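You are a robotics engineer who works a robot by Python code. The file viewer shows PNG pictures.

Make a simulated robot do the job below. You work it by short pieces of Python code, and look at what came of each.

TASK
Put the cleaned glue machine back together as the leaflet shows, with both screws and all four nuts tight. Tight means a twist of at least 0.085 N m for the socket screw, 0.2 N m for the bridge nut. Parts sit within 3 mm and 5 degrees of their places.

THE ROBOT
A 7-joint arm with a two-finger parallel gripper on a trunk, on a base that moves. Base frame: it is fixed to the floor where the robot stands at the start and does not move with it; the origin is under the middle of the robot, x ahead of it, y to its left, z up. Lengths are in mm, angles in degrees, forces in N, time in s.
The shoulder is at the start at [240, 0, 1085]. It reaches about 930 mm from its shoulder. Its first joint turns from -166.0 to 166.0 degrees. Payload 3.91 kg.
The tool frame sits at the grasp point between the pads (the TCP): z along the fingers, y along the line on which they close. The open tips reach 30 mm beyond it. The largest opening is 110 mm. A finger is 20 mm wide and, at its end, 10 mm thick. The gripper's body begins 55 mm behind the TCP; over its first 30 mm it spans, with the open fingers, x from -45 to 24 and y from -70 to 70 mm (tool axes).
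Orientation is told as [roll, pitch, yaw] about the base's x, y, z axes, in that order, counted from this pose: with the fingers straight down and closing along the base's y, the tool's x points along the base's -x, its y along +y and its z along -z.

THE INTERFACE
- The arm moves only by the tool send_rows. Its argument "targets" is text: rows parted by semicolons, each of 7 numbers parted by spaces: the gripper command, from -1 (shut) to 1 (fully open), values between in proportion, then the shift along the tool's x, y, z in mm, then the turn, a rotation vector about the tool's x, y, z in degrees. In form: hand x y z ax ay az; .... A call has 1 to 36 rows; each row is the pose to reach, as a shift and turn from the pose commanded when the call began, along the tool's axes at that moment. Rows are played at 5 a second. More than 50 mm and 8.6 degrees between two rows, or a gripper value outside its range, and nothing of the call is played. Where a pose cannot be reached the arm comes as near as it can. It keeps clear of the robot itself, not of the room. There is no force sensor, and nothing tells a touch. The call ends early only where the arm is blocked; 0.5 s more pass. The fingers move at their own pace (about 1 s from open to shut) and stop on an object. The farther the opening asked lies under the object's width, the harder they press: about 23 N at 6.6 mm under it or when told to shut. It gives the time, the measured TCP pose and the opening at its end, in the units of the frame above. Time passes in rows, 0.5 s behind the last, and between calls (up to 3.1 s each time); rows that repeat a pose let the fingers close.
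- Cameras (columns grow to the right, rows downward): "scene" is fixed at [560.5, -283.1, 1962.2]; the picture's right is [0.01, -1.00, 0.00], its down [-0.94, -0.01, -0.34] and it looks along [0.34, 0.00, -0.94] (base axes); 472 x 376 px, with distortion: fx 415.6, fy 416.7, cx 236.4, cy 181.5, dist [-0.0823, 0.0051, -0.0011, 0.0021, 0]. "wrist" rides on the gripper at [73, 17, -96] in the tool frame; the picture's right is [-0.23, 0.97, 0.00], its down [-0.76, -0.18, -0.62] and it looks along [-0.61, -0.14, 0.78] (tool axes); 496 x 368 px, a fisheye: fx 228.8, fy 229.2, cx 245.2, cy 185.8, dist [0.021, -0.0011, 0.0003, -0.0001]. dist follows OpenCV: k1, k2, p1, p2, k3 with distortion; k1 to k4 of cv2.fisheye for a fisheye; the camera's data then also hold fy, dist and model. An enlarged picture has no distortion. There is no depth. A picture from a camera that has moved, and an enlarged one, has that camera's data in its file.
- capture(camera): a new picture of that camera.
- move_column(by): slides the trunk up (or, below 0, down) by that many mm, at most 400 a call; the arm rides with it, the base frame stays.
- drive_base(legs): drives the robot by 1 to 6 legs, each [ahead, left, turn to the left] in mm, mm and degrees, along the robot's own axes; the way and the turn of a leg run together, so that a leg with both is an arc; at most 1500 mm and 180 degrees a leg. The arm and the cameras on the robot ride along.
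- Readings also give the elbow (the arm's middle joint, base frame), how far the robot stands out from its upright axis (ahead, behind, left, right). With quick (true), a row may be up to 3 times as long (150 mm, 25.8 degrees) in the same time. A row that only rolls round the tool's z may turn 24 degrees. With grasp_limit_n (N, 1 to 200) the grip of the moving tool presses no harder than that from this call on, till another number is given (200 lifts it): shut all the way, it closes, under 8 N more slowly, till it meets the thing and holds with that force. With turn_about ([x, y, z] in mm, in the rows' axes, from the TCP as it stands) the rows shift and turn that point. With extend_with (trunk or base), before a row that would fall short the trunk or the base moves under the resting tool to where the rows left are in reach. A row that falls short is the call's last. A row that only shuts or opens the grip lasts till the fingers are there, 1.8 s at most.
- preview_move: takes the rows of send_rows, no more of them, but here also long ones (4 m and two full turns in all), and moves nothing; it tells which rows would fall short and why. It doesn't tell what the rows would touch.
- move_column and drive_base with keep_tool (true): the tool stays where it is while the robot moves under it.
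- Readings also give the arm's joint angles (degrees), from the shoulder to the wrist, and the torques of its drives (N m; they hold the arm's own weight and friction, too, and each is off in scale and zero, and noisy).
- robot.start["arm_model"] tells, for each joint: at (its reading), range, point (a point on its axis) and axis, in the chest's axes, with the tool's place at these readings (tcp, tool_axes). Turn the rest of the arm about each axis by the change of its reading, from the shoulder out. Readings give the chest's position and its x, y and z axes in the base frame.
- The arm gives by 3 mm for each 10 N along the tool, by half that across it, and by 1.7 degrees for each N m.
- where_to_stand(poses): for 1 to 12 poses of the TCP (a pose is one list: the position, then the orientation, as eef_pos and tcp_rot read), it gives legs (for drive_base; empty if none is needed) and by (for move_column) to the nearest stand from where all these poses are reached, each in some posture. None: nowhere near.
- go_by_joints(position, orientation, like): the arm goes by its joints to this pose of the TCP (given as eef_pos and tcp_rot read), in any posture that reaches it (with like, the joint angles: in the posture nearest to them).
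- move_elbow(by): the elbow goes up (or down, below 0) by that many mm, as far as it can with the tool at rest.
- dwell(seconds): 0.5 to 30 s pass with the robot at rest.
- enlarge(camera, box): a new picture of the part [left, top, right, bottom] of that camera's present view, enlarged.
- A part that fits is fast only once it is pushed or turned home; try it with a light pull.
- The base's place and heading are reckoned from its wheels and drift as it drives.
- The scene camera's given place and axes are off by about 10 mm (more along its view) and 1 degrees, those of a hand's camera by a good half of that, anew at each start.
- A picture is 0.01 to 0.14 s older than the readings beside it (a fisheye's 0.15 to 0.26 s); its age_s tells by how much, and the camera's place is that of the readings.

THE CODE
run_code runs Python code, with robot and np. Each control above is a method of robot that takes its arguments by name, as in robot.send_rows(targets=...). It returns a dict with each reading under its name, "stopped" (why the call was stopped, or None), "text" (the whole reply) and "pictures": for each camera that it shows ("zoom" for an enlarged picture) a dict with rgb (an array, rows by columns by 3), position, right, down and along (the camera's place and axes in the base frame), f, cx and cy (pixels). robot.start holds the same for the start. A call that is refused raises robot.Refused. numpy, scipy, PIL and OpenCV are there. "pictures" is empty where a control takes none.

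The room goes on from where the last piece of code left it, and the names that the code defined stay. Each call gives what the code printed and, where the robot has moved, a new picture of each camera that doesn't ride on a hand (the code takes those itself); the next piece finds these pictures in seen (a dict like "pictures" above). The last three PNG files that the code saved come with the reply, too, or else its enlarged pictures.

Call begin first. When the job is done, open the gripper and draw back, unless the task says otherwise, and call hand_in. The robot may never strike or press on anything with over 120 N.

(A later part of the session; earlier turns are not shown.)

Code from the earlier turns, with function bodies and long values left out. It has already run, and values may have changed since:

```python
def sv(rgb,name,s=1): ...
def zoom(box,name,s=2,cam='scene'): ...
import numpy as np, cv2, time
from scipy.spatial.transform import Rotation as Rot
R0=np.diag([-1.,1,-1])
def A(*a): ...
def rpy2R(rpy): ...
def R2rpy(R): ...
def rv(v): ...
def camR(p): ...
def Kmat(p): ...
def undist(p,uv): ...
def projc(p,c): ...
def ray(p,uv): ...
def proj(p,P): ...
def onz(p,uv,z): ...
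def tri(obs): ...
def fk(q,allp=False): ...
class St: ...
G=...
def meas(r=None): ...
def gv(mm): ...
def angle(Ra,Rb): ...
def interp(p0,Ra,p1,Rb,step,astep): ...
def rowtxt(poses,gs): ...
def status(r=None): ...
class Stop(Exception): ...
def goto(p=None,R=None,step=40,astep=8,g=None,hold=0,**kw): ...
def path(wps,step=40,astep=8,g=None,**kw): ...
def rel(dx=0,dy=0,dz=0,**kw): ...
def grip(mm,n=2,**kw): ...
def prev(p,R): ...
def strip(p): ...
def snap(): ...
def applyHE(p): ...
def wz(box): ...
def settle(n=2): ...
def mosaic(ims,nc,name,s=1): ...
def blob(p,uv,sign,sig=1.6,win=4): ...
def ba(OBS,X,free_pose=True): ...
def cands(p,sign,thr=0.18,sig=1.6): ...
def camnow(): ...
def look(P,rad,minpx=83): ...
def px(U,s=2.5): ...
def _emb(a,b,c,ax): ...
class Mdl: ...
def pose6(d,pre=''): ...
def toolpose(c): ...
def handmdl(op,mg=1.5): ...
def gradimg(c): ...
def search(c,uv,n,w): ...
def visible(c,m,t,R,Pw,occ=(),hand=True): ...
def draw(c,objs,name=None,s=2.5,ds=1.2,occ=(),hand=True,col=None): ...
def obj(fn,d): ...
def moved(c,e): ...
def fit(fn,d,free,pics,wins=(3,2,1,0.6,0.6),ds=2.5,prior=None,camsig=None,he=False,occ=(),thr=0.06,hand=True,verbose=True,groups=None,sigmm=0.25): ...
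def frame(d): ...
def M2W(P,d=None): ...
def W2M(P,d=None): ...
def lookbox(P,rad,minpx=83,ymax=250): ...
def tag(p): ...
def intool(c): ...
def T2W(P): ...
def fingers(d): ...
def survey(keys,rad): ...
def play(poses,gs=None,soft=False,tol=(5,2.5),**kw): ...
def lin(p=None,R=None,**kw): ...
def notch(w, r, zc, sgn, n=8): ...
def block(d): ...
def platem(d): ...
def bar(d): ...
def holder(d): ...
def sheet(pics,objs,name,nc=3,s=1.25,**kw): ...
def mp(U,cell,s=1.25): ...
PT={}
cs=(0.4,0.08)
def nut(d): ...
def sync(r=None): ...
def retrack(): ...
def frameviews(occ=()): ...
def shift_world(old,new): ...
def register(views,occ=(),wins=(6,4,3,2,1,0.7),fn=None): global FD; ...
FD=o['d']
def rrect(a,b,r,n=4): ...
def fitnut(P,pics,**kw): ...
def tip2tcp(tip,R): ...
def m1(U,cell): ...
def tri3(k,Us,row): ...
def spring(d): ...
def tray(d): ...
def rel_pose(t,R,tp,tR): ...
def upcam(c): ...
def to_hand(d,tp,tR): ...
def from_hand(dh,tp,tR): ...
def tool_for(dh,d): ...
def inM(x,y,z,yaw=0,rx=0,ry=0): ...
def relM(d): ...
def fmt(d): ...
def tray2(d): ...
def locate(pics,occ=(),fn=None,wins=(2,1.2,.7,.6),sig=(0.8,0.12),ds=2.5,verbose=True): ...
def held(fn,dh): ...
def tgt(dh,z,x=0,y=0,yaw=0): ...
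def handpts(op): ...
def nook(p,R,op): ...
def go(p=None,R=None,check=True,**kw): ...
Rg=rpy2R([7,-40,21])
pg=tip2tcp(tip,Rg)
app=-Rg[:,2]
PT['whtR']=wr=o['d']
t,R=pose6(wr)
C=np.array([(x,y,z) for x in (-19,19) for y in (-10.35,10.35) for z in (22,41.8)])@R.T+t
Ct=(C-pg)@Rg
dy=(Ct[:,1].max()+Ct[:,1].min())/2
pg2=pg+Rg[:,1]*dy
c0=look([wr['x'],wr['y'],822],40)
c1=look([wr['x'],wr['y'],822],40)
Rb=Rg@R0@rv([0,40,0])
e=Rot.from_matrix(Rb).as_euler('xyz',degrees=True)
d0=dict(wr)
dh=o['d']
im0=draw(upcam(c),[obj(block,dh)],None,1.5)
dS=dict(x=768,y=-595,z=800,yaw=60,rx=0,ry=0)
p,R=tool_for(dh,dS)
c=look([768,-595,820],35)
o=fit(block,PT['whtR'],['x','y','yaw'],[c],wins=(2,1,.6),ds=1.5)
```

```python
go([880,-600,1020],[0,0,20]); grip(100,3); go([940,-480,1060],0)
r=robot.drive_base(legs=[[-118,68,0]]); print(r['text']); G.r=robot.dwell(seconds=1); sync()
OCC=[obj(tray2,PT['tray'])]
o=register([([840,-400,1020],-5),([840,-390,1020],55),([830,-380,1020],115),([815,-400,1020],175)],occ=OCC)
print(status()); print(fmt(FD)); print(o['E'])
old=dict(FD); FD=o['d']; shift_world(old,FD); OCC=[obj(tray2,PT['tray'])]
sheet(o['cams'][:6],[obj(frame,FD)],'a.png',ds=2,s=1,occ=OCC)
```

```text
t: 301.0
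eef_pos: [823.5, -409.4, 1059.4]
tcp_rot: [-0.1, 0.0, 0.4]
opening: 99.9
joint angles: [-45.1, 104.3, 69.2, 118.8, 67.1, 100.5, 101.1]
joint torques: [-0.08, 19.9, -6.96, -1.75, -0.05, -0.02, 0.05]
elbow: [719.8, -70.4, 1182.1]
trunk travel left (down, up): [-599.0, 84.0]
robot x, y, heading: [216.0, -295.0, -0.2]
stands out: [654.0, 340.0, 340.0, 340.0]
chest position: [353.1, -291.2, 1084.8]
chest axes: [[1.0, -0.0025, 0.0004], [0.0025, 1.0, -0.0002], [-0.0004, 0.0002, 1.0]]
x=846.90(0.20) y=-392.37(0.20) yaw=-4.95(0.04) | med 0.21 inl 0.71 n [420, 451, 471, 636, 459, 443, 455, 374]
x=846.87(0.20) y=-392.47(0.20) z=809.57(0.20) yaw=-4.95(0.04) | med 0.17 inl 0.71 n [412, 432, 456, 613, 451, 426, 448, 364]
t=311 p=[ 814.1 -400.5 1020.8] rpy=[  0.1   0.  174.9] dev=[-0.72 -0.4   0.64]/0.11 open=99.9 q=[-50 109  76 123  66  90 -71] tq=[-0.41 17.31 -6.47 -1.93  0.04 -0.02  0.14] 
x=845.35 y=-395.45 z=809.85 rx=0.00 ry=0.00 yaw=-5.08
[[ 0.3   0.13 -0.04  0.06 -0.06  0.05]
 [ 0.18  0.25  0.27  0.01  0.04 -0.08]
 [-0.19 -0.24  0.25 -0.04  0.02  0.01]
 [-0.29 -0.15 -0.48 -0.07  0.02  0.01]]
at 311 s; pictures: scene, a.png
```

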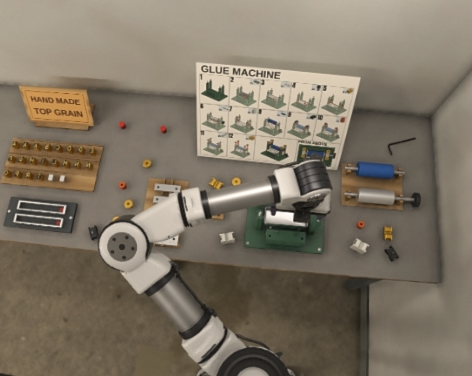

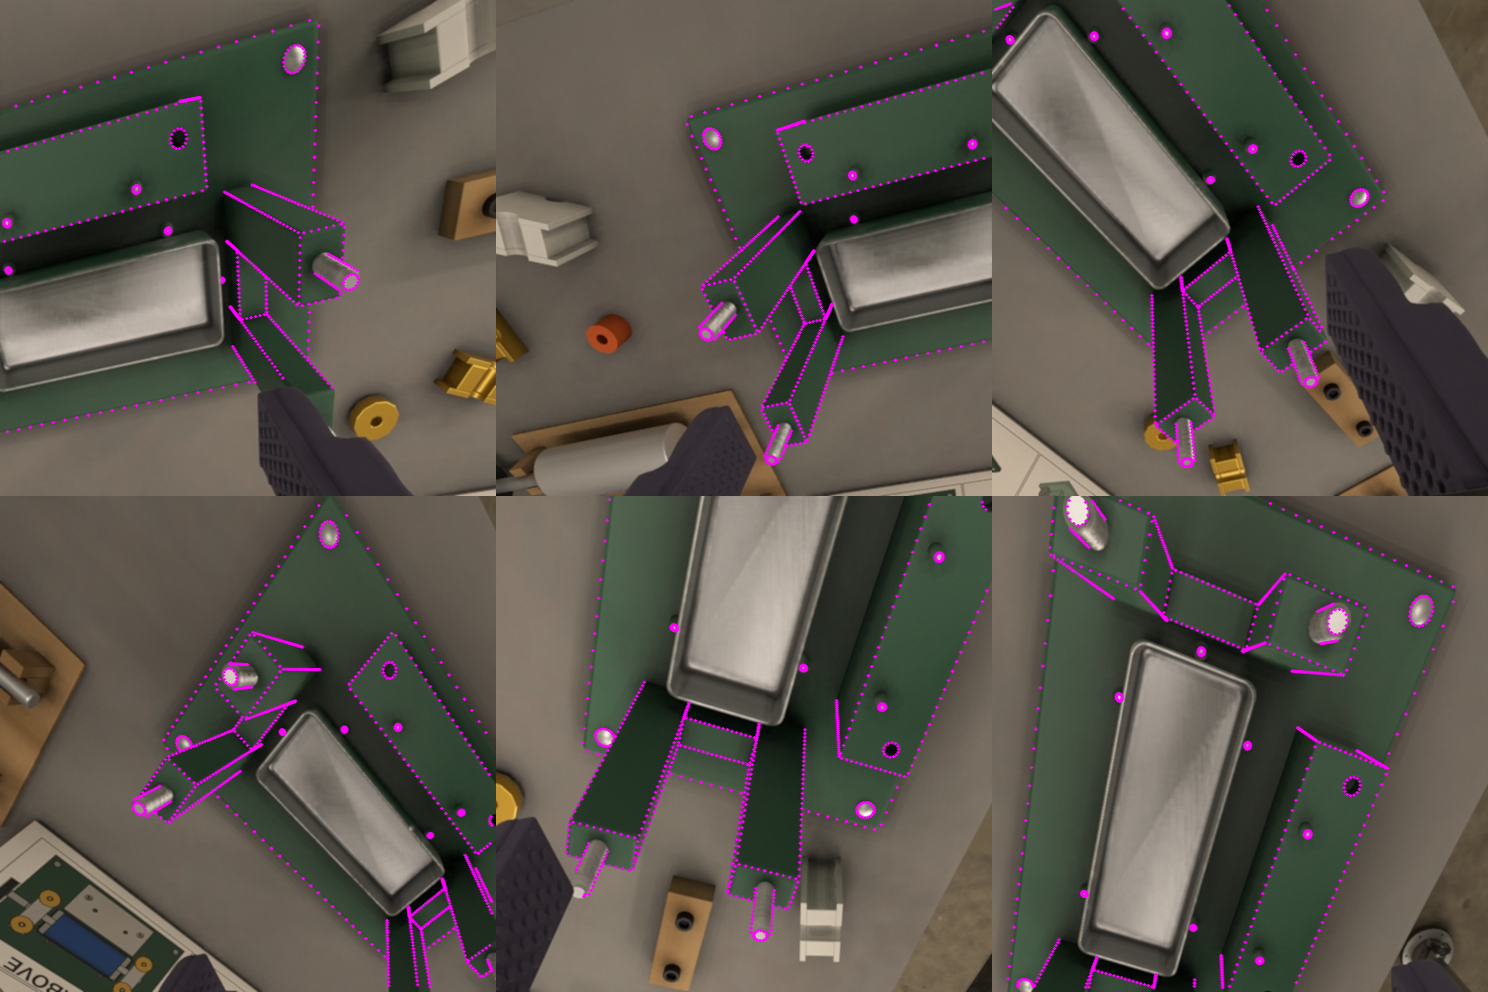

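```python
t,R=pose6(PT['plate']); Rg=rpy2R([0,0,PT['plate']['yaw']+90]); tip=t+R@A(-54.5,-27,-5)
go([830,-150,1020],85); grip(72,4); go(tip2tcp(tip+A(0,0,35),Rg),Rg); print(status())
c=look([t+R@A(-54,s*55,0) for s in (1,-1)],25)
def rack(d):
    m=platem(d)
    for k in ('ya','yb'): m.box(-86,110,d[k]-d['rw']/2,d[k]+d['rw']/2,-12,-3)
    return m
d=dict(PT['plate']); d.update(ya=-11,yb=11,rw=6)
o=fit(platem,d,['x','y','z','yaw'],[c],wins=(1.5,1,.6),ds=2,prior={'z':0.4})
o=fit(rack,o['d'],['ya','yb','rw'],[c],wins=(3,2,1),ds=2)
draw(c,[obj(rack,o['d'])],'a.png',2)
```

```text
t=319 p=[795.8 -64.6 878.7] rpy=[-0.1  0.  85. ] dev=[-1.02  0.05  1.56]/0.12 open=71.7 q=[-94  89  90 122  91  90  68] tq=[ 0.38 21.29 -7.53  0.13 -0.04  0.06 -0.04] 
x=852.22(0.06) y=-40.63(0.14) z=816.91(0.17) yaw=-4.80(0.10) | med 0.07 inl 0.82 n [198]
ya=-12.50(0.14) yb=11.39(0.17) rw=7.57(0.22) | med 0.08 inl 0.93 n [253]
at 319 s; pictures: scene, a.png
```

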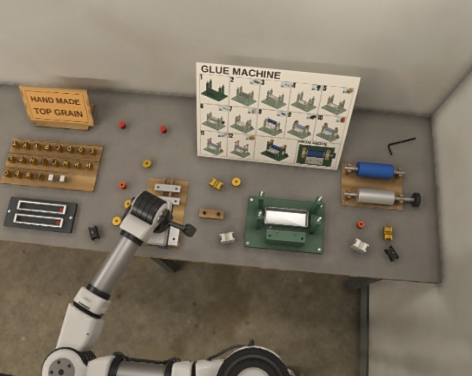

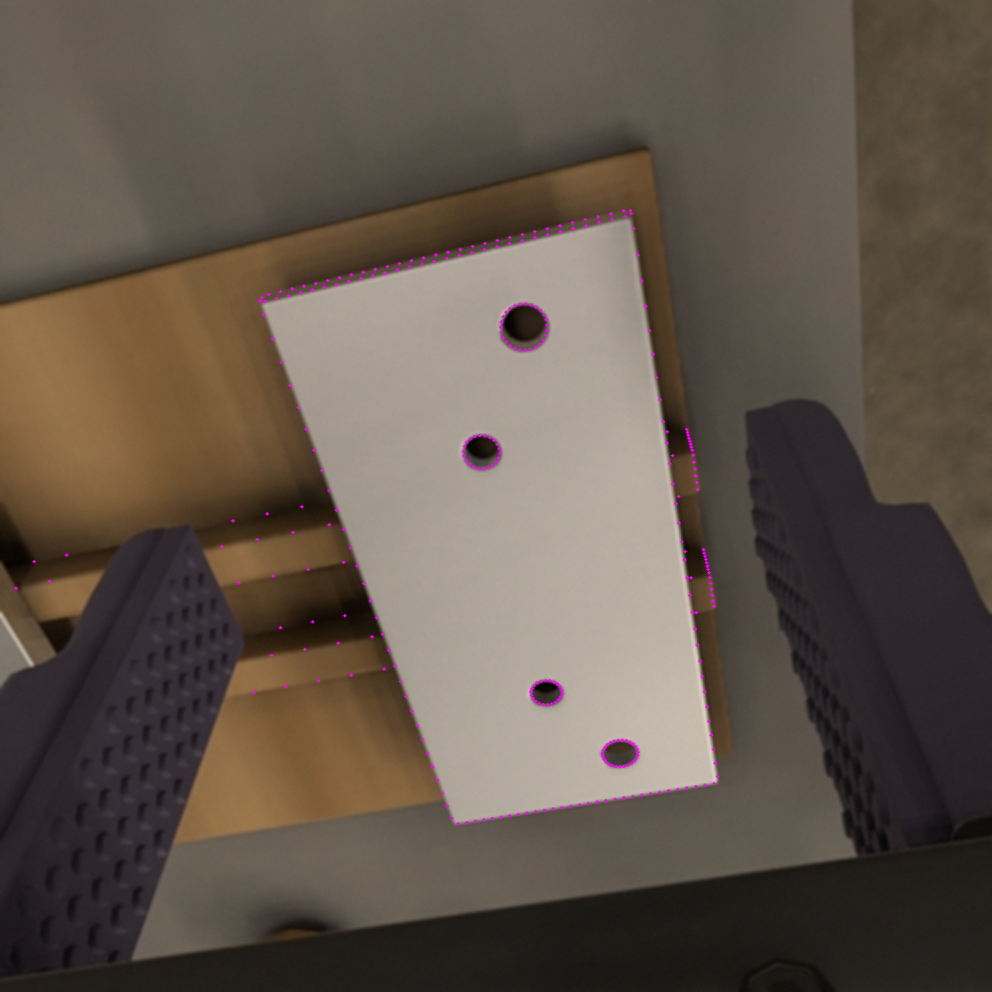

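```python
PT['plate']={k:v for k,v in o['d'].items() if k not in('ya','yb','rw')}
t,R=pose6(PT['plate']); Rg=rpy2R([0,0,PT['plate']['yaw']+90]); tip=t+R@A(-54.5,-29,-7); pg=tip2tcp(tip,Rg)
go(pg,Rg,step=8); G.contact=True; grip(0,7); print(status()); G.contact=False
go(G.p+A(0,0,15),step=5); go(G.p+A(0,0,100),step=25); print(status())
dh=to_hand(PT['plate'],pg,Rg); print(fmt(dh))
t,R=pose6(from_hand(dh,G.p,G.R)); c=look([t+R@A(-54,s*55,0) for s in (1,-1)],15)
o=fit(platem,dh,['x','y','z','rx','ry','yaw'],[upcam(c)],wins=(2,1.5,1,.6,.5),ds=1.5,sigmm=.15); dh=o['d']
draw(upcam(c),[obj(platem,dh)],'a.png',2)
```

```text
t=322 p=[796.6 -64.6 841.1] rpy=[-0.1  0.  85. ] dev=[0.8  0.25 0.99]/0.19 open=54.5 q=[-94  87  95 121  95  87  68] tq=[-0.01 20.63 -7.42  0.55 -0.05  0.01  0.06] 
t=325 p=[796.8 -65.2 955.1] rpy=[ 0.  0. 85.] dev=[ 0.75 -0.41 -0.18]/0.13 open=54.5 q=[-94  95  81 120  81  95  68] tq=[ 0.07 20.14 -7.2  -0.53  0.04 -0.02  0.  ] 
x=29.00 y=-54.50 z=-23.00 rx=0.00 ry=0.00 yaw=-90.00
x=28.32(0.18) y=-54.56(0.06) z=-26.17(0.37) rx=0.04(0.27) ry=0.49(0.42) yaw=-89.66(0.09) | med 0.08 inl 0.69 n [144]
at 325 s; pictures: scene, a.png
```

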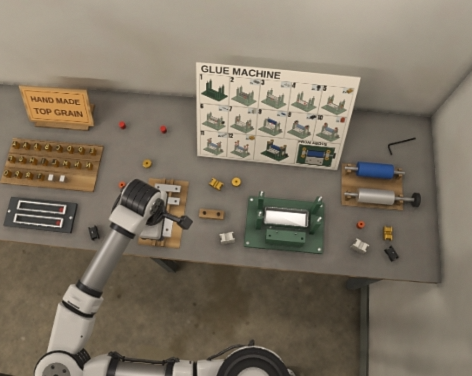

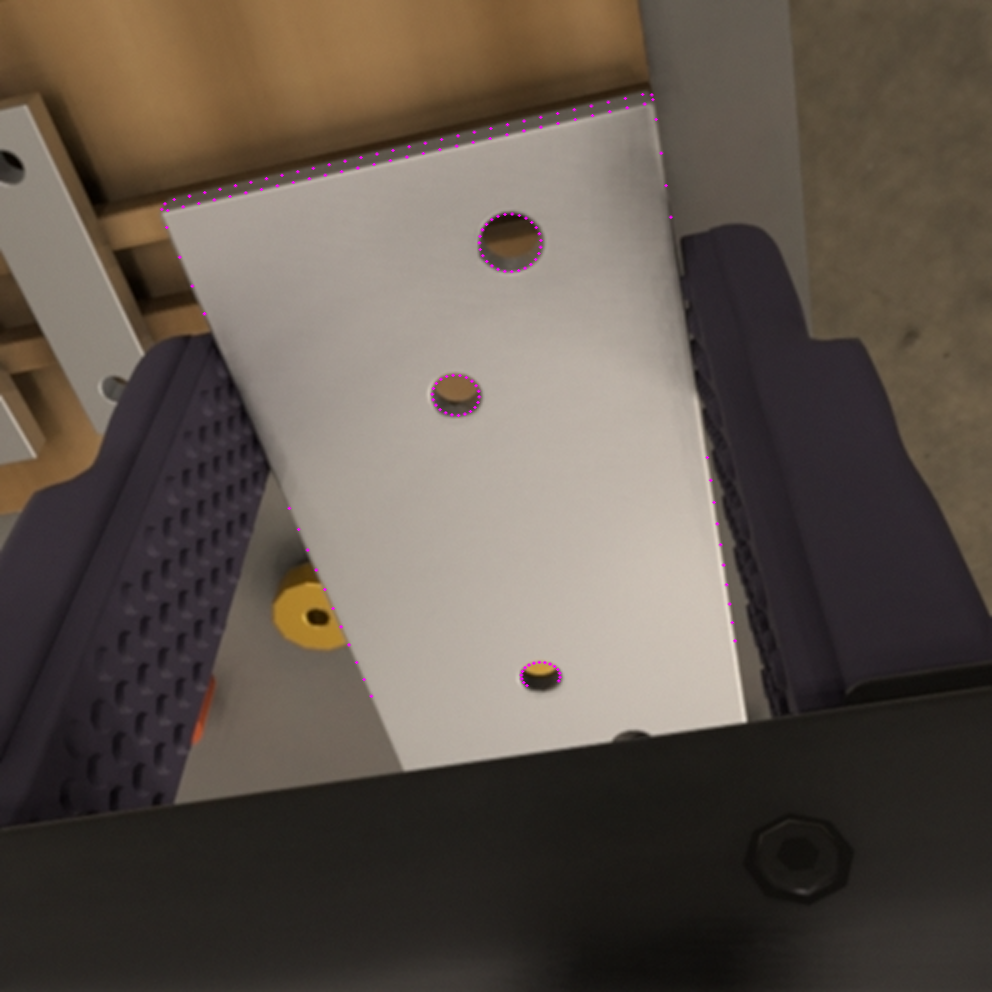

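```python
def platet(d):
    m=Mdl(); m.box(d['x0'],d['x1'],-d['Y'],d['Y'],-d['t'],0,edges=False)
    C=[(d['x0'],-d['Y'],0),(d['x1'],-d['Y'],0),(d['x1'],d['Y'],0),(d['x0'],d['Y'],0)]
    for i in range(4): m.line(C[i],C[(i+1)%4])
    for s in (1,-1): m.circ(-64,s*43,0,d['r1']); m.circ(-53,s*25,0,d['r2'])
    return m
dh.update(x=29,z=-24,rx=0,ry=0)
for st in (dh,dict(dh,x=30,z=-23),dict(dh,x=29.5,z=-25)):
    o=fit(platet,st,['x','y','z','rx','ry','yaw'],[upcam(c)],wins=(1,.7,.5,.5),ds=1.5,sigmm=.15)
o=fit(platet,o['d'],['x','y','z','rx','ry','yaw','r1','r2','Y','x0','x1'],[upcam(c)],wins=(.7,.5,.5),ds=1.5,sigmm=.15)
o2=fit(platem,dict(o['d'],t=4),['t'],[upcam(c)],wins=(.7,.5,.5),ds=1.5,sigmm=.15)
draw(upcam(c),[obj(platem,o2['d'])],'a.png',3)
```

```text
x=28.88(0.22) y=-54.60(0.07) z=-26.16(0.43) rx=-0.49(0.29) ry=0.08(0.55) yaw=-89.72(0.10) | med 0.05 inl 0.80 n [106]
x=30.78(0.41) y=-54.59(0.10) z=-22.53(1.07) rx=0.95(1.24) ry=-1.27(1.11) yaw=-89.70(0.17) | med 0.03 inl 0.71 n [34]
x=28.88(0.22) y=-54.60(0.07) z=-26.17(0.43) rx=-0.48(0.29) ry=0.09(0.55) yaw=-89.72(0.10) | med 0.05 inl 0.81 n [105]
x=28.32(0.51) y=-54.46(0.14) z=-25.89(0.87) rx=0.14(0.45) ry=0.35(0.70) yaw=-89.66(0.11) r1=3.54(0.07) r2=3.05(0.07) Y=54.35(0.14) x0=-81.87(0.18) x1=-27.00(0.25) | med 0.03 inl 0.98 n [110]
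t=1.90(0.14) | med 0.02 inl 0.98 n [148]
at 325 s; pictures: a.png
```

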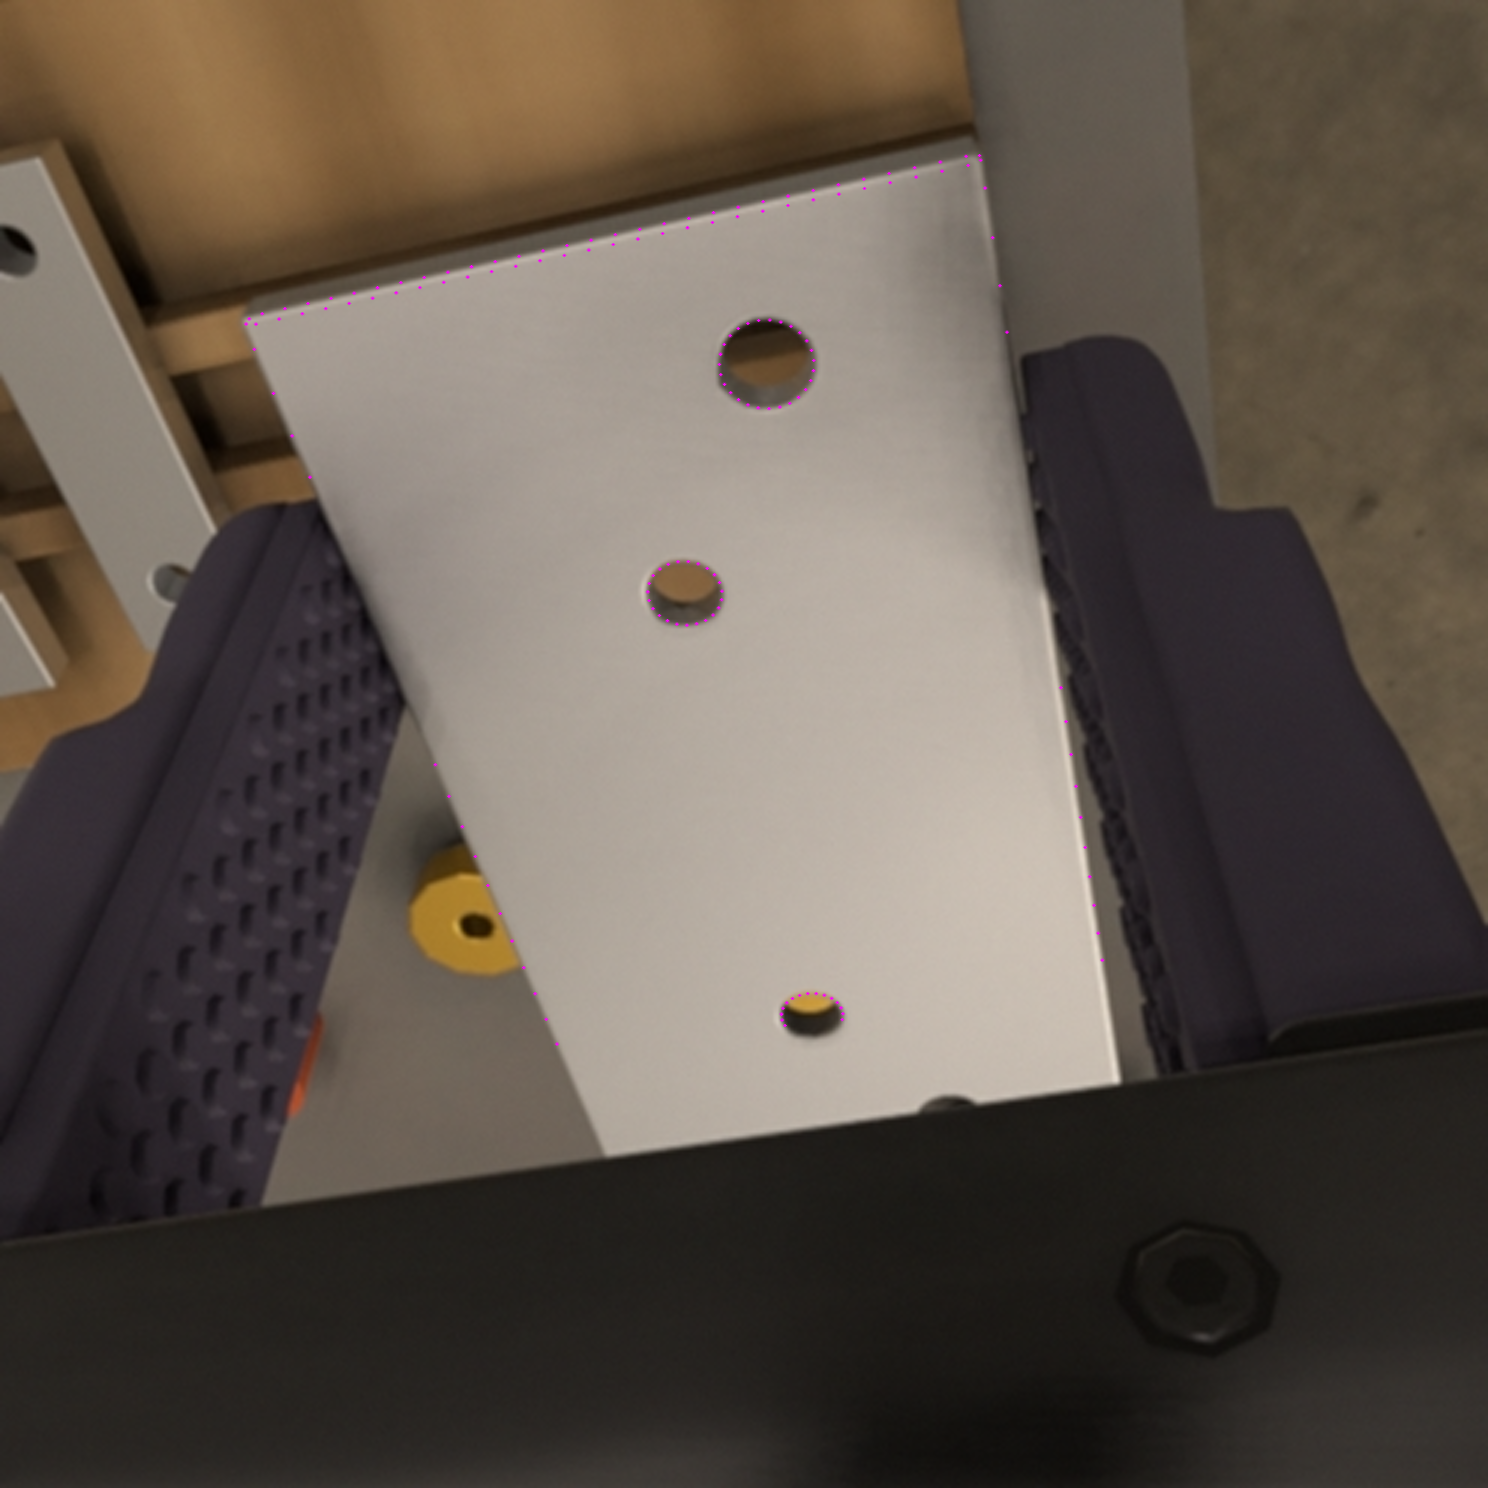

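```python
dh.update(x=28.7,y=-54.55,z=-25.8,rx=-0.1,ry=0.2,yaw=-89.7,r1=3.52,r2=3.0,t=3.5)
go([800,-150,1030],85); p,R=tgt(dh,175); go(p,R); p,R=tgt(dh,100); go(p,R,step=25)
p,R=tgt(dh,74); go(p,R,step=10); print(status())
def pshots(): return [lookbox(M2W([[-82,-55,62],[-27,-55,62],[-53,30,62]]),8),lookbox(M2W([[-36,-80,120],[-36,-70,30],[20,-60,30],[-85,-105,0]]),8)]
pics=pshots()
tp,tR,cams=locate(pics,occ=OCC+[held(platet,dh)]); print(relM(from_hand(dh,tp,tR)))
sheet(cams,[obj(frame,FD),obj(platet,from_hand(dh,tp,tR))],'a.png',nc=2,s=1.9,occ=OCC)
```

```text
t=331 p=[ 790.  -416.6  909.3] rpy=[-0.1  0.  85. ] dev=[ 0.13 -0.46  0.14]/0.27 open=54.5 q=[-46 104  91 131  80  80  10] tq=[ 0.01 19.49 -7.03 -1.11 -0.09  0.02  0.08] 
locate: true-cmd [-0.02 -0.01 -0.78] [-0.07  0.05  0.19] E [ 0.21  0.13 -0.68 -0.02 -0.05  0.02] med 0.15 inl 0.70 [117, 352]
[-0.09  0.1  73.17 -0.08  0.05  0.21]
at 331 s; pictures: scene, a.png
```

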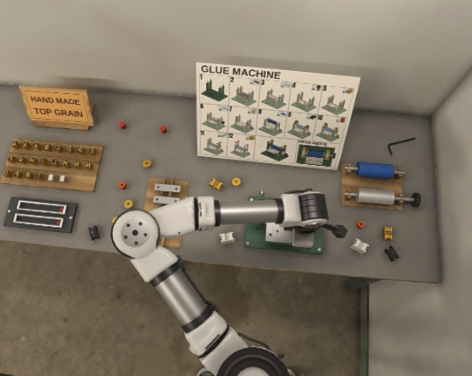

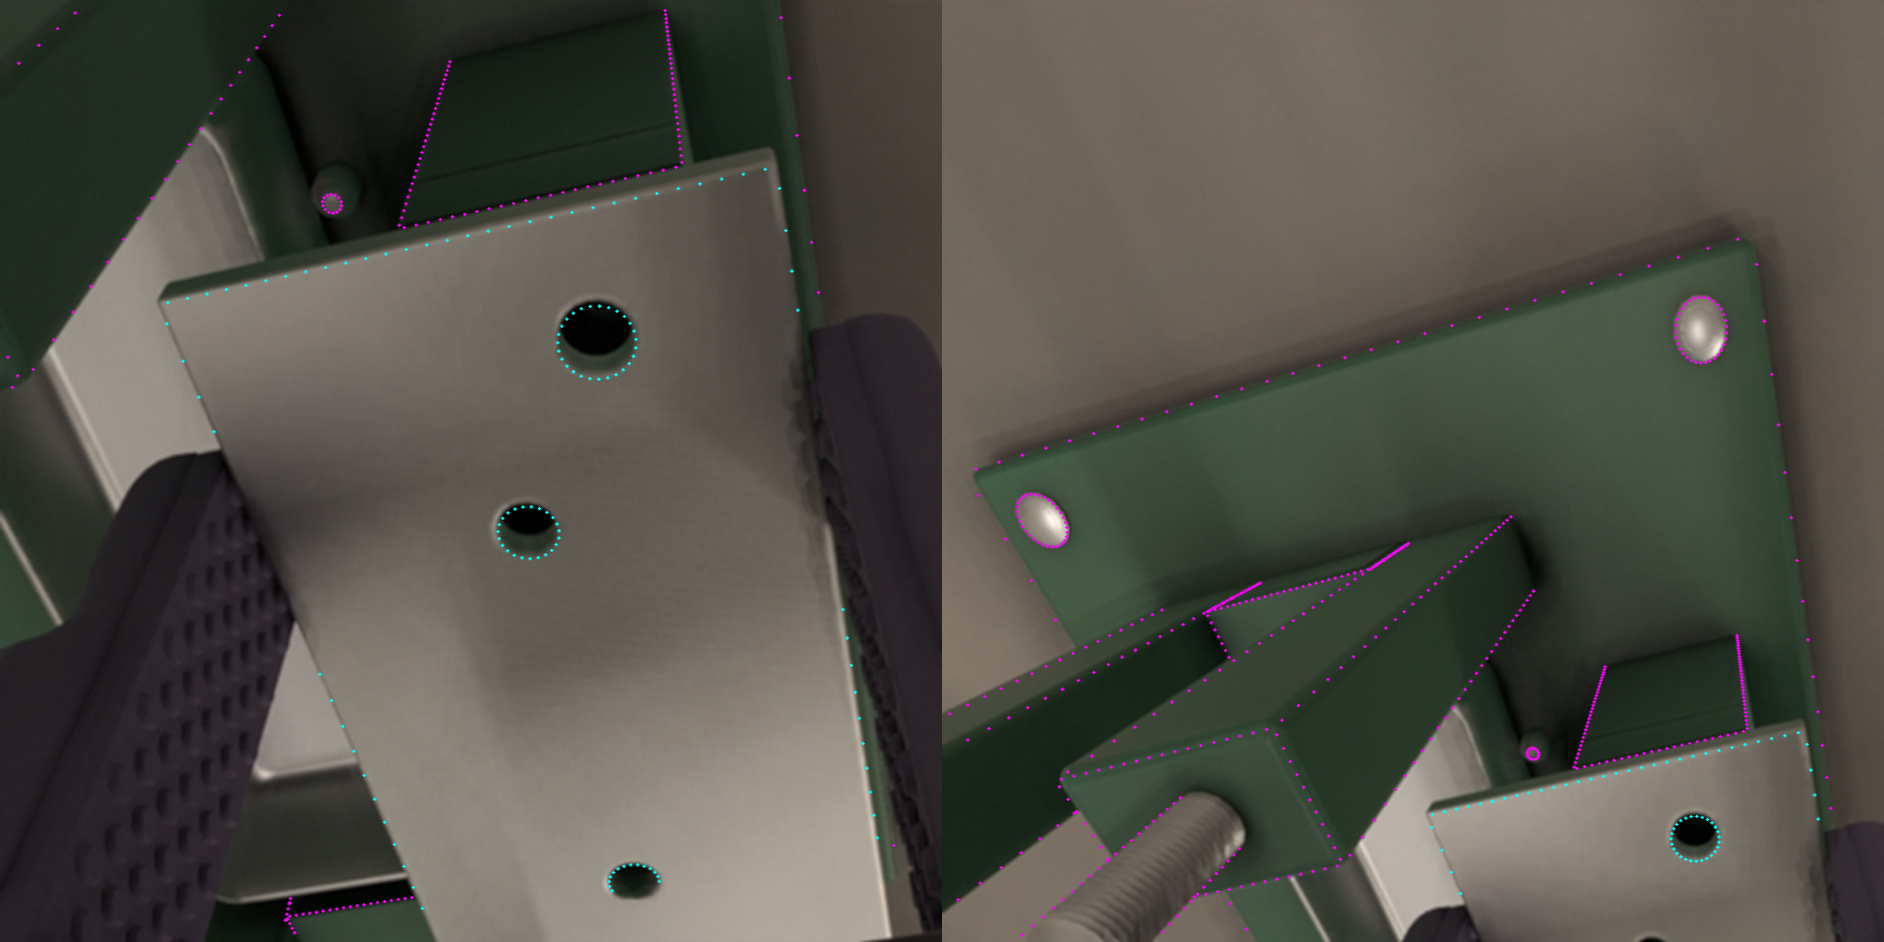

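```python
G.contact=True
p,R=tgt(dh,66.8,y=0.3,yaw=-0.1); go(p,R,step=1.5); print(status())
pics=pshots(); tp,tR,cams=locate(pics,occ=OCC+[held(platet,dh)])
o=fit(platet,dh,['x','y','z','rx','ry','yaw'],[upcam(pics[0])],wins=(1,.7,.5,.5),ds=1.5,sigmm=.15,prior={'z':.5,'rx':.5,'ry':.5}); print(relM(from_hand(o['d'],tp,tR)))
draw(cams[0],[obj(frame,FD)],'a.png',2.2,occ=OCC+[obj(platet,from_hand(dh,tp,tR))])
```

```text
t=333 p=[ 791.  -415.7  901.5] rpy=[ 0.1  0.  84.4] dev=[ 1.19 -0.01 -0.43]/0.40 open=54.5 q=[-46 103  92 132  81  80  11] tq=[ 0.28 18.8  -7.02 -0.7  -0.02 -0.02  0.05] 
locate: true-cmd [ 0.18 -0.01  0.04] [-0.06  0.2  -0.25] E [-0.33  0.4   0.16  0.03 -0.06 -0.08] med 0.14 inl 0.72 [116, 352]
x=28.38(0.18) y=-54.54(0.06) z=-25.48(0.27) rx=0.08(0.24) ry=-0.00(0.30) yaw=-89.62(0.10) | med 0.05 inl 0.96 n [111]
[ 0.21 -0.3  66.94  0.1  -0.01 -0.27]
at 333 s; pictures: scene, a.png
```

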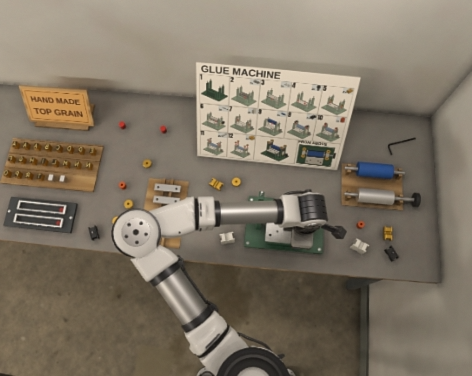

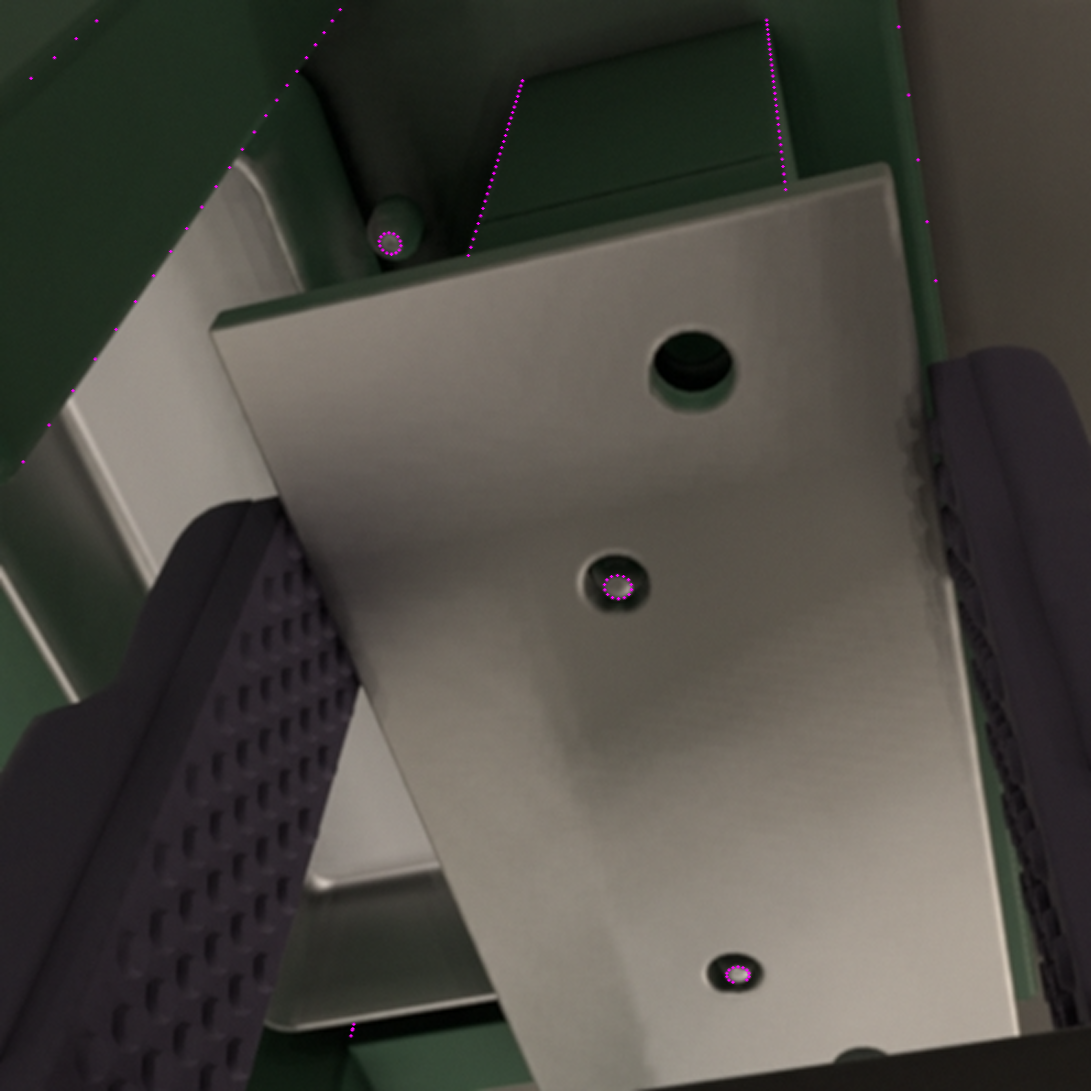

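```python
rel(dz=-6.0,step=1.5,hold=3); print(status())
pics=pshots(); tp,tR,cams=locate(pics,occ=OCC+[held(platet,dh)])
o=fit(platet,dh,['x','y','z','rx','ry','yaw'],[upcam(pics[0])],wins=(1,.7,.5,.5),ds=1.5,sigmm=.15,prior={'z':.5,'rx':.5,'ry':.5}); print(relM(from_hand(o['d'],tp,tR)))
grip(66,5); G.contact=False; go(G.p+A(0,0,30),step=10); go(G.p+A(0,0,80),step=25); grip(100,3)
PT['plate'].update(inM(0,0,61),r1=3.52,r2=3.0,t=3)
PV=[]
for p,y in [(M2W([-60,-10,185]),85),(M2W([-60,0,190]),-5),(M2W([-70,0,190]),150)]:
    go(p,y); pics=frameviews(); tp,tR,cams=locate(pics,occ=OCC+[obj(platet,PT['plate'])]); PV+=cams
o=fit(platet,PT['plate'],['x','y','z','rx','ry','yaw'],PV,wins=(1.5,1,.6,.5),ds=1.5,sigmm=.15); print(relM(o['d'])); PT['plate']=o['d']
OCC=[obj(tray2,PT['tray']),obj(platet,PT['plate'])]
sheet(PV,[obj(platet,o['d'])],'a.png',s=1.2,occ=[obj(frame,FD)])
```

```text
t=334 p=[ 790.5 -414.9  897.7] rpy=[ 0.   0.  84.4] dev=[0.69 0.79 1.77]/0.33 open=54.5 q=[-46 103  92 132  82  80  11] tq=[ 0.15 18.05 -6.06 -0.87  0.05 -0.05  0.15] 
locate: true-cmd [0.44 0.24 0.76] [-0.02  0.26 -0.02] E [-0.46 -0.17 -0.52  0.02  0.04  0.15] med 0.22 inl 0.58 [96, 339]
x=28.34(0.19) y=-54.49(0.06) z=-25.39(0.28) rx=0.06(0.26) ry=-0.00(0.30) yaw=-89.62(0.10) | med 0.06 inl 0.96 n [110]
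[ 0.26  0.17 61.7   0.11  0.05 -0.05]
locate: true-cmd [-0.39  1.58 -0.22] [ 0.02 -0.13 -0.08] E [-0.45  0.49 -0.53 -0.01 -0.04 -0.1 ] med 0.18 inl 0.67 [321, 475]
locate: true-cmd [ 0.7  -0.27  0.06] [-0.04 -0.15 -0.13] E [-0.05 -0.64  0.14 -0.04 -0.11 -0.06] med 0.19 inl 0.62 [254, 332]
locate: true-cmd [ 0.16 -0.52 -0.5 ] [-0.16 -0.    0.01] E [ 0.1   0.39 -0.18 -0.08  0.01 -0.01] med 0.18 inl 0.70 [426, 218]
x=847.08(0.02) y=-393.10(0.04) z=872.67(0.16) rx=-0.02(0.09) ry=-0.92(0.16) yaw=-5.26(0.03) | med 0.10 inl 0.77 n [105, 195, 119, 136, 106, 172]
[ 0.27 -0.61 63.1  -0.02 -0.92 -0.31]
at 349 s; pictures: scene, a.png
```

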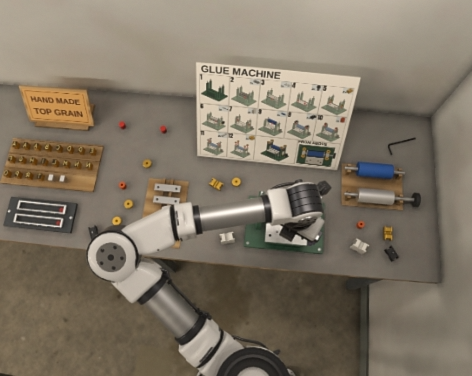

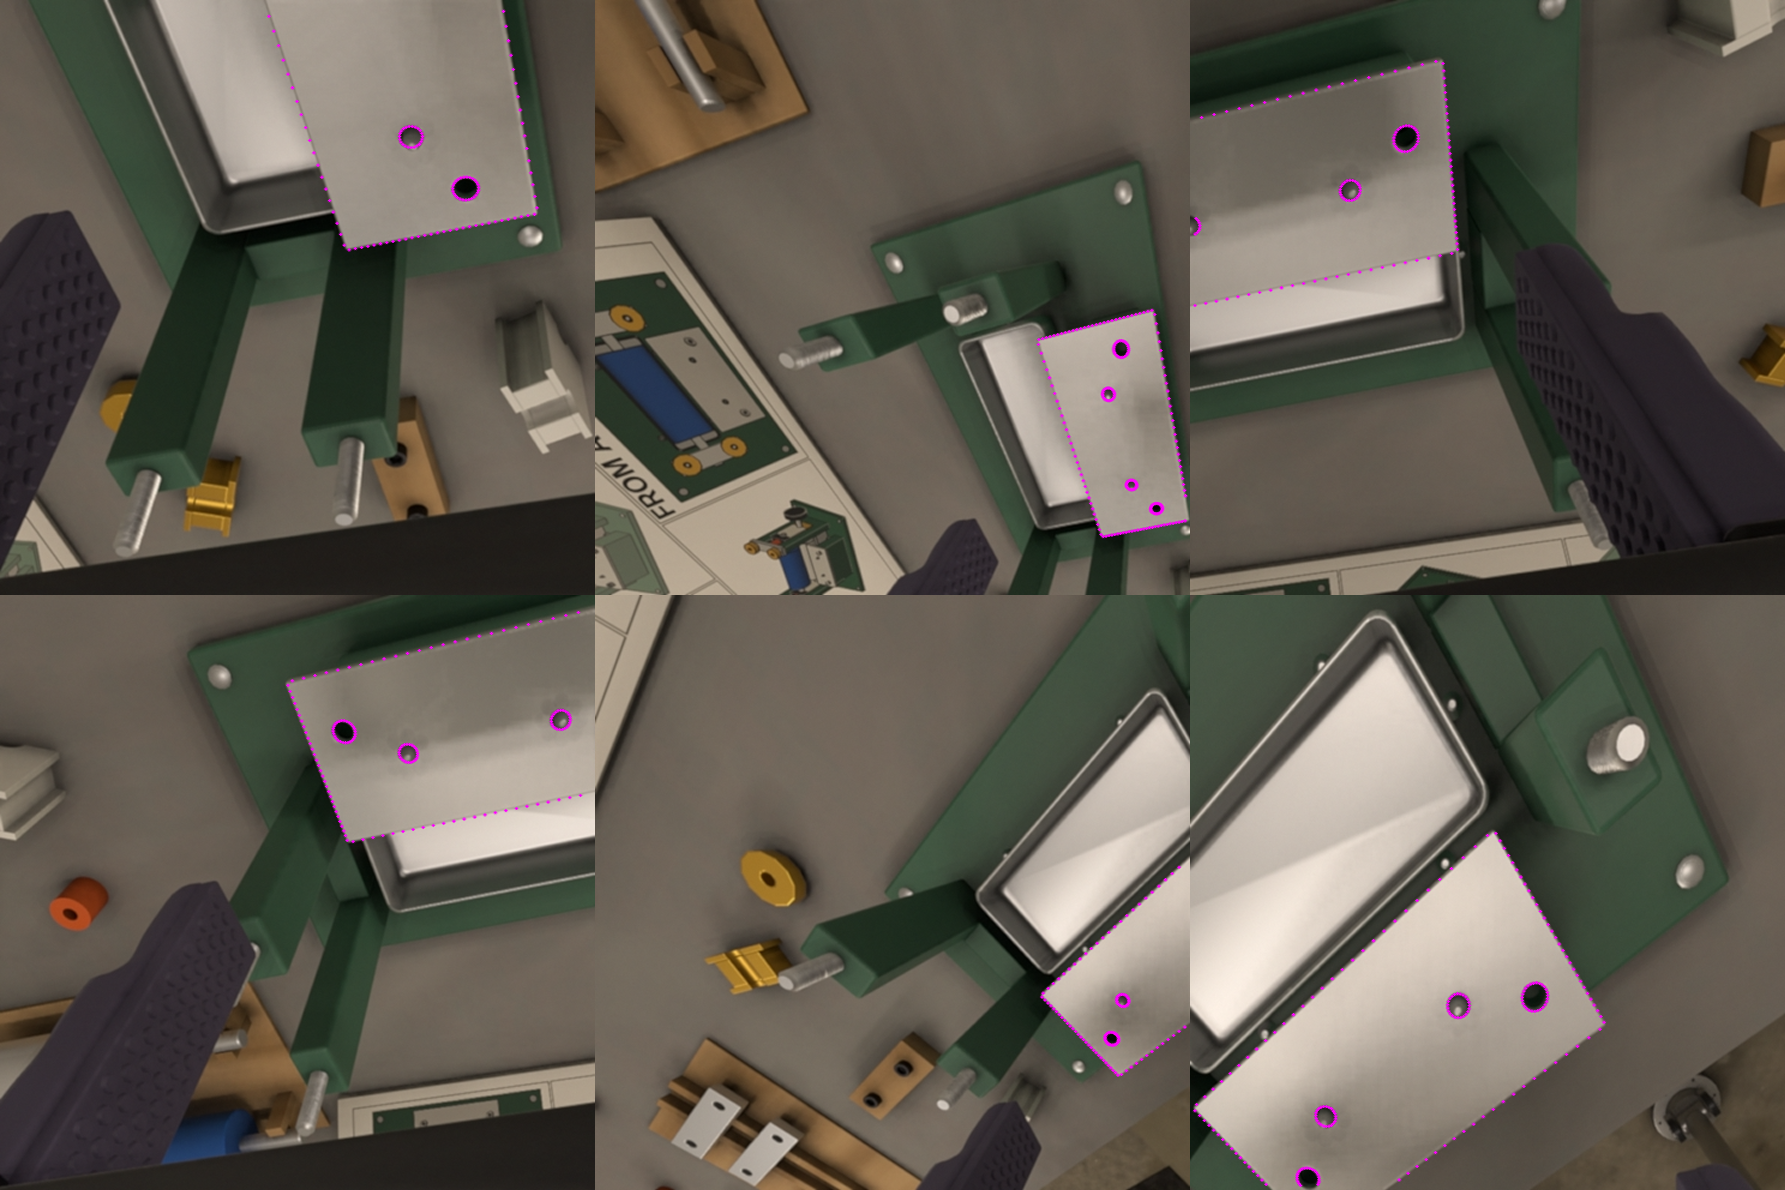

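```python
PT['plate'].update(t=4)
H=PT['holder']; t,R=pose6(H); sp=t+R@A(H['sx0'],H['sy0'],0)
go([830,-230,1020],120); grip(24,5)
go(sp+A(0,10,100),85); c1=look(sp,35)
go(sp+A(0,0,55),175); c2=look(sp,35); print(status())
o=fit(holder,H,['x','y','z','yaw'],[c1,c2],wins=(2,1,.6,.5),camsig=cs,ds=1.5,sigmm=.15)
o=fit(holder,o['d'],['sx0','sy0','hh','r'],o['cams'],wins=(.6,.5),ds=1.5,sigmm=.15); H=PT['holder']=o['d']; print(sp)
sheet(o['cams'],[obj(holder,H)],'a.png',nc=2,s=1.7)
```

```text
t=358 p=[ 857.9 -202.4  870.6] rpy=[  0.1  -0.3 174.8] dev=[-0.17  0.51  0.66]/0.36 open=24.4 q=[-73  90  91 121  90  89 -43] tq=[-0.17 21.04 -7.54 -0.15 -0.02 -0.03  0.14] 
x=859.40(0.30) y=-182.71(0.30) z=815.63(0.40) yaw=-4.85(0.11) | med 0.06 inl 0.90 n [166, 124]
sx0=0.02(0.05) sy0=-20.04(0.06) hh=5.79(0.14) r=4.84(0.03) | med 0.05 inl 0.90 n [166, 124]
[ 858.09 -202.92  814.92]
at 358 s; pictures: scene, a.png
```

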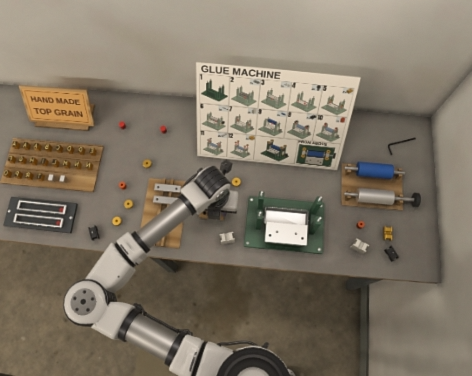

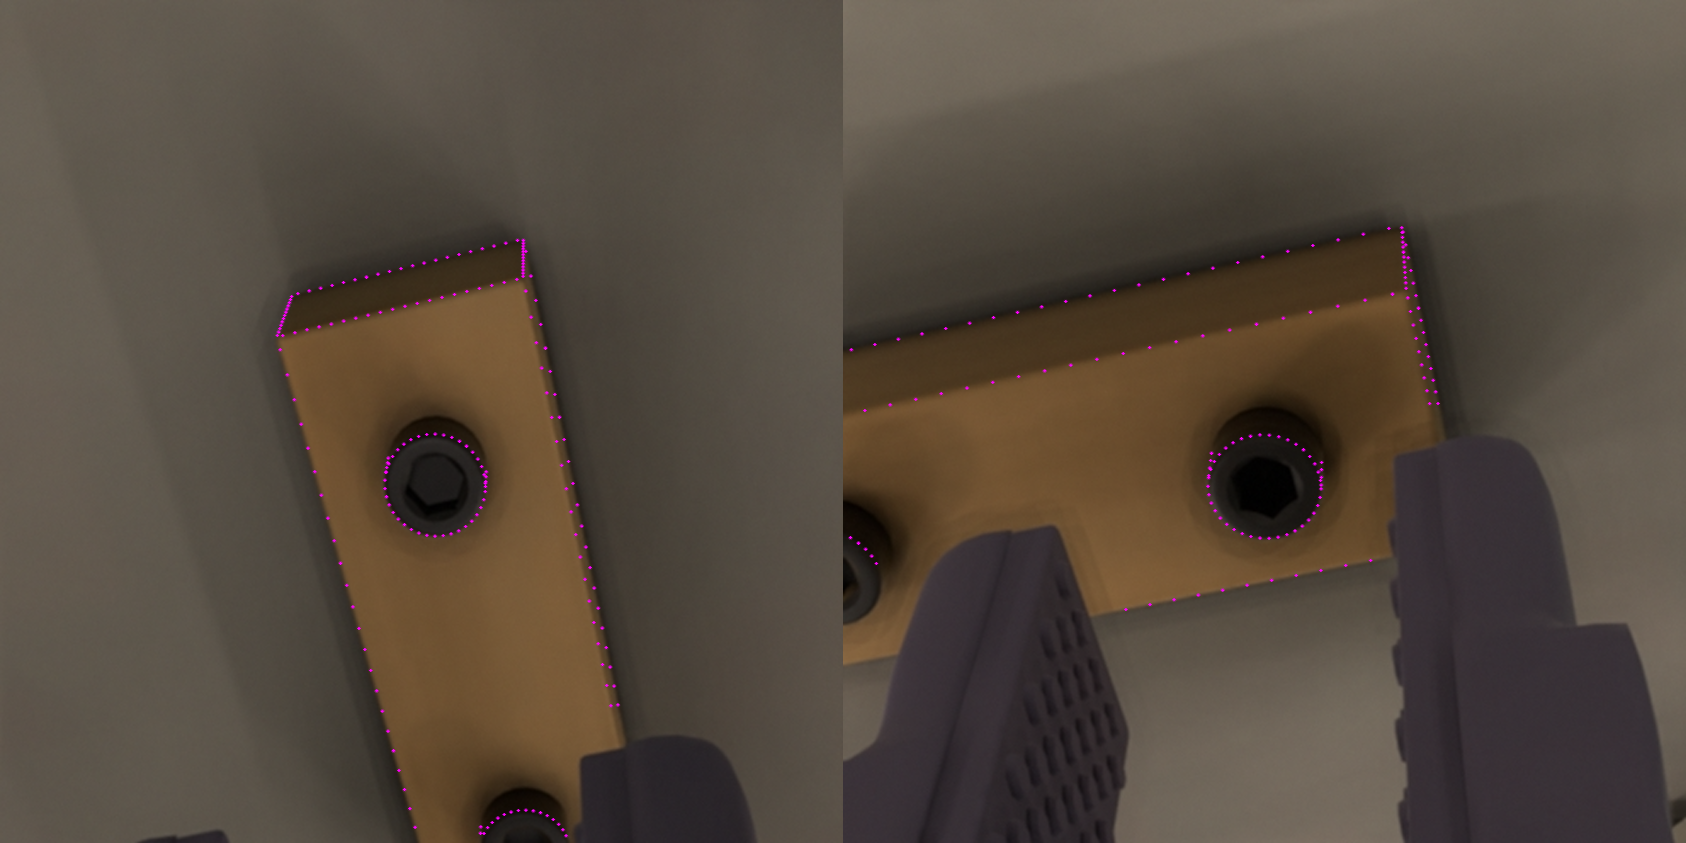

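```python
lib12=r'''
def locate(pics,occ=(),fn=None,d=None,wins=(2,1.2,.7,.6),sig=(0.8,0.1),ds=2.5,verbose=True,thr=0.06):
    o=fit(fn or frame,d or FD,[],pics,wins=wins,ds=ds,camsig=sig,occ=occ,sigmm=0.2,verbose=False,groups=[0]*len(pics),thr=thr)
    tp,tR=toolpose(o['cams'][0]); G.fit=o
    if verbose: print('locate: true-cmd',tp-G.p,np.degrees(Rot.from_matrix(tR@G.R.T).as_rotvec()),'E',o['E'][0],'med %.2f inl %.2f'%(o['med'],o['inl']),o['n'])
    return tp,tR,o['cams']
def servo(p,R,loc,pt=(0,0,30),tol=(0.25,0.25,0.45),n=5,gain=1.0,rot=True,zs=True):
    """move until the tool point pt (tool frame) is truly where pose (p,R) has it"""
    pt=np.array(pt,float)
    for i in range(n+1):
        tp,tR,cams=loc(); e=(p+R@pt)-(tp+tR@pt); er=Rot.from_matrix(R@tR.T).as_rotvec()
        if not zs: e[2]=0
        print('  err',e,np.degrees(er))
        if (abs(e)<np.array(tol)).all() and np.degrees(np.linalg.norm(er))<0.6 or i==n: break
        if np.linalg.norm(e)>5: raise Stop('servo error too large')
        Rn=Rot.from_rotvec(er*0.7).as_matrix()@G.R if rot and np.degrees(np.linalg.norm(er))>0.35 else G.R
        goto(G.p+G.R@pt+gain*e-Rn@pt,Rn,hold=3)
    return tp,tR,cams
'''
exec(lib12); open('lib12.py','w').write(lib12)
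def screwm(d):
    m=Mdl(); m.cyl(0,0,d['R'],0,d['hh'],ends=(1,1)); m.cyl(0,0,d['r'],-d['Ls'],0,ends=(1,0)); return m
def pick_screw(k,yaw=175):
    t,R=pose6(H); sp=t+R@A(H['sx%d'%k],H['sy%d'%k],0); Rg=rpy2R([0,0,yaw])
    def loc(): return locate([look(sp,30)],fn=holder,d=H,ds=1.5,sig=(0.7,0.06),verbose=False)
    go(sp+A(0,0,30+9),Rg,step=10); servo(sp+A(0,0,39),Rg,loc,n=1)
    G.contact=True
    goto(G.p+A(0,0,-7),step=3,hold=3); tp,tR,cams=servo(sp+A(0,0,31.1),Rg,loc)
    grip(0,6); print(status()); tp,tR,cams2=loc(); print(tp-sp)
    return sp,tp,tR,cams,cams2
grip(20,3)
sp,tp,tR,cams,cams2=pick_screw(0)
goto(G.p+A(0,0,5),step=1.5,hold=2); print(status()); c1=look(T2W([0,0,33]),20)
mosaic([draw(cams[0],[obj(holder,H)],None,1.25),draw(cams2[0],[obj(holder,H)],None,1.25),draw(c1,[obj(holder,H)],None,1.25)],3,'a.png')
```

```text
err [-0.05  0.69 -0.19] [ 0.04 -0.18  0.12]
  err [-0.05 -0.39 -0.42] [ 0.03 -0.17  0.1 ]
  err [ 0.93  0.57 -0.34] [ 0.05 -0.19  0.14]
  err [-0.18 -0.41 -0.6 ] [ 0.03 -0.26  0.1 ]
  err [ 0.01 -0.53  0.61] [ 0.06 -0.24  0.17]
  err [-0.11  0.62  0.27] [ 0.03 -0.26  0.12]
  err [-1.27 -2.55 -0.44] [ 0.01 -0.23  0.19]
  err [0.83 2.06 1.11] [ 0.03 -0.23  0.17]
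t=368 p=[ 858.3 -204.5  846.9] rpy=[  0.   -0.3 174.8] dev=[ 1.22 -0.15 -0.03]/0.35 open=8.8 q=[-73  89  94 121  93  87 -43] tq=[ 1.37 19.46 -7.15  0.89 -0.52 -0.29  0.03] 
[-0.13 -0.78 30.99]
t=370 p=[ 857.1 -202.7  851.3] rpy=[  0.1  -0.3 174.7] dev=[ 0.02  1.65 -0.63]/0.42 open=8.8 q=[-73  89  94 121  93  88 -43] tq=[ 0.33 20.72 -7.33  0.46 -0.18 -0.1   0.  ]
at 370 s; pictures: scene, a.png
```

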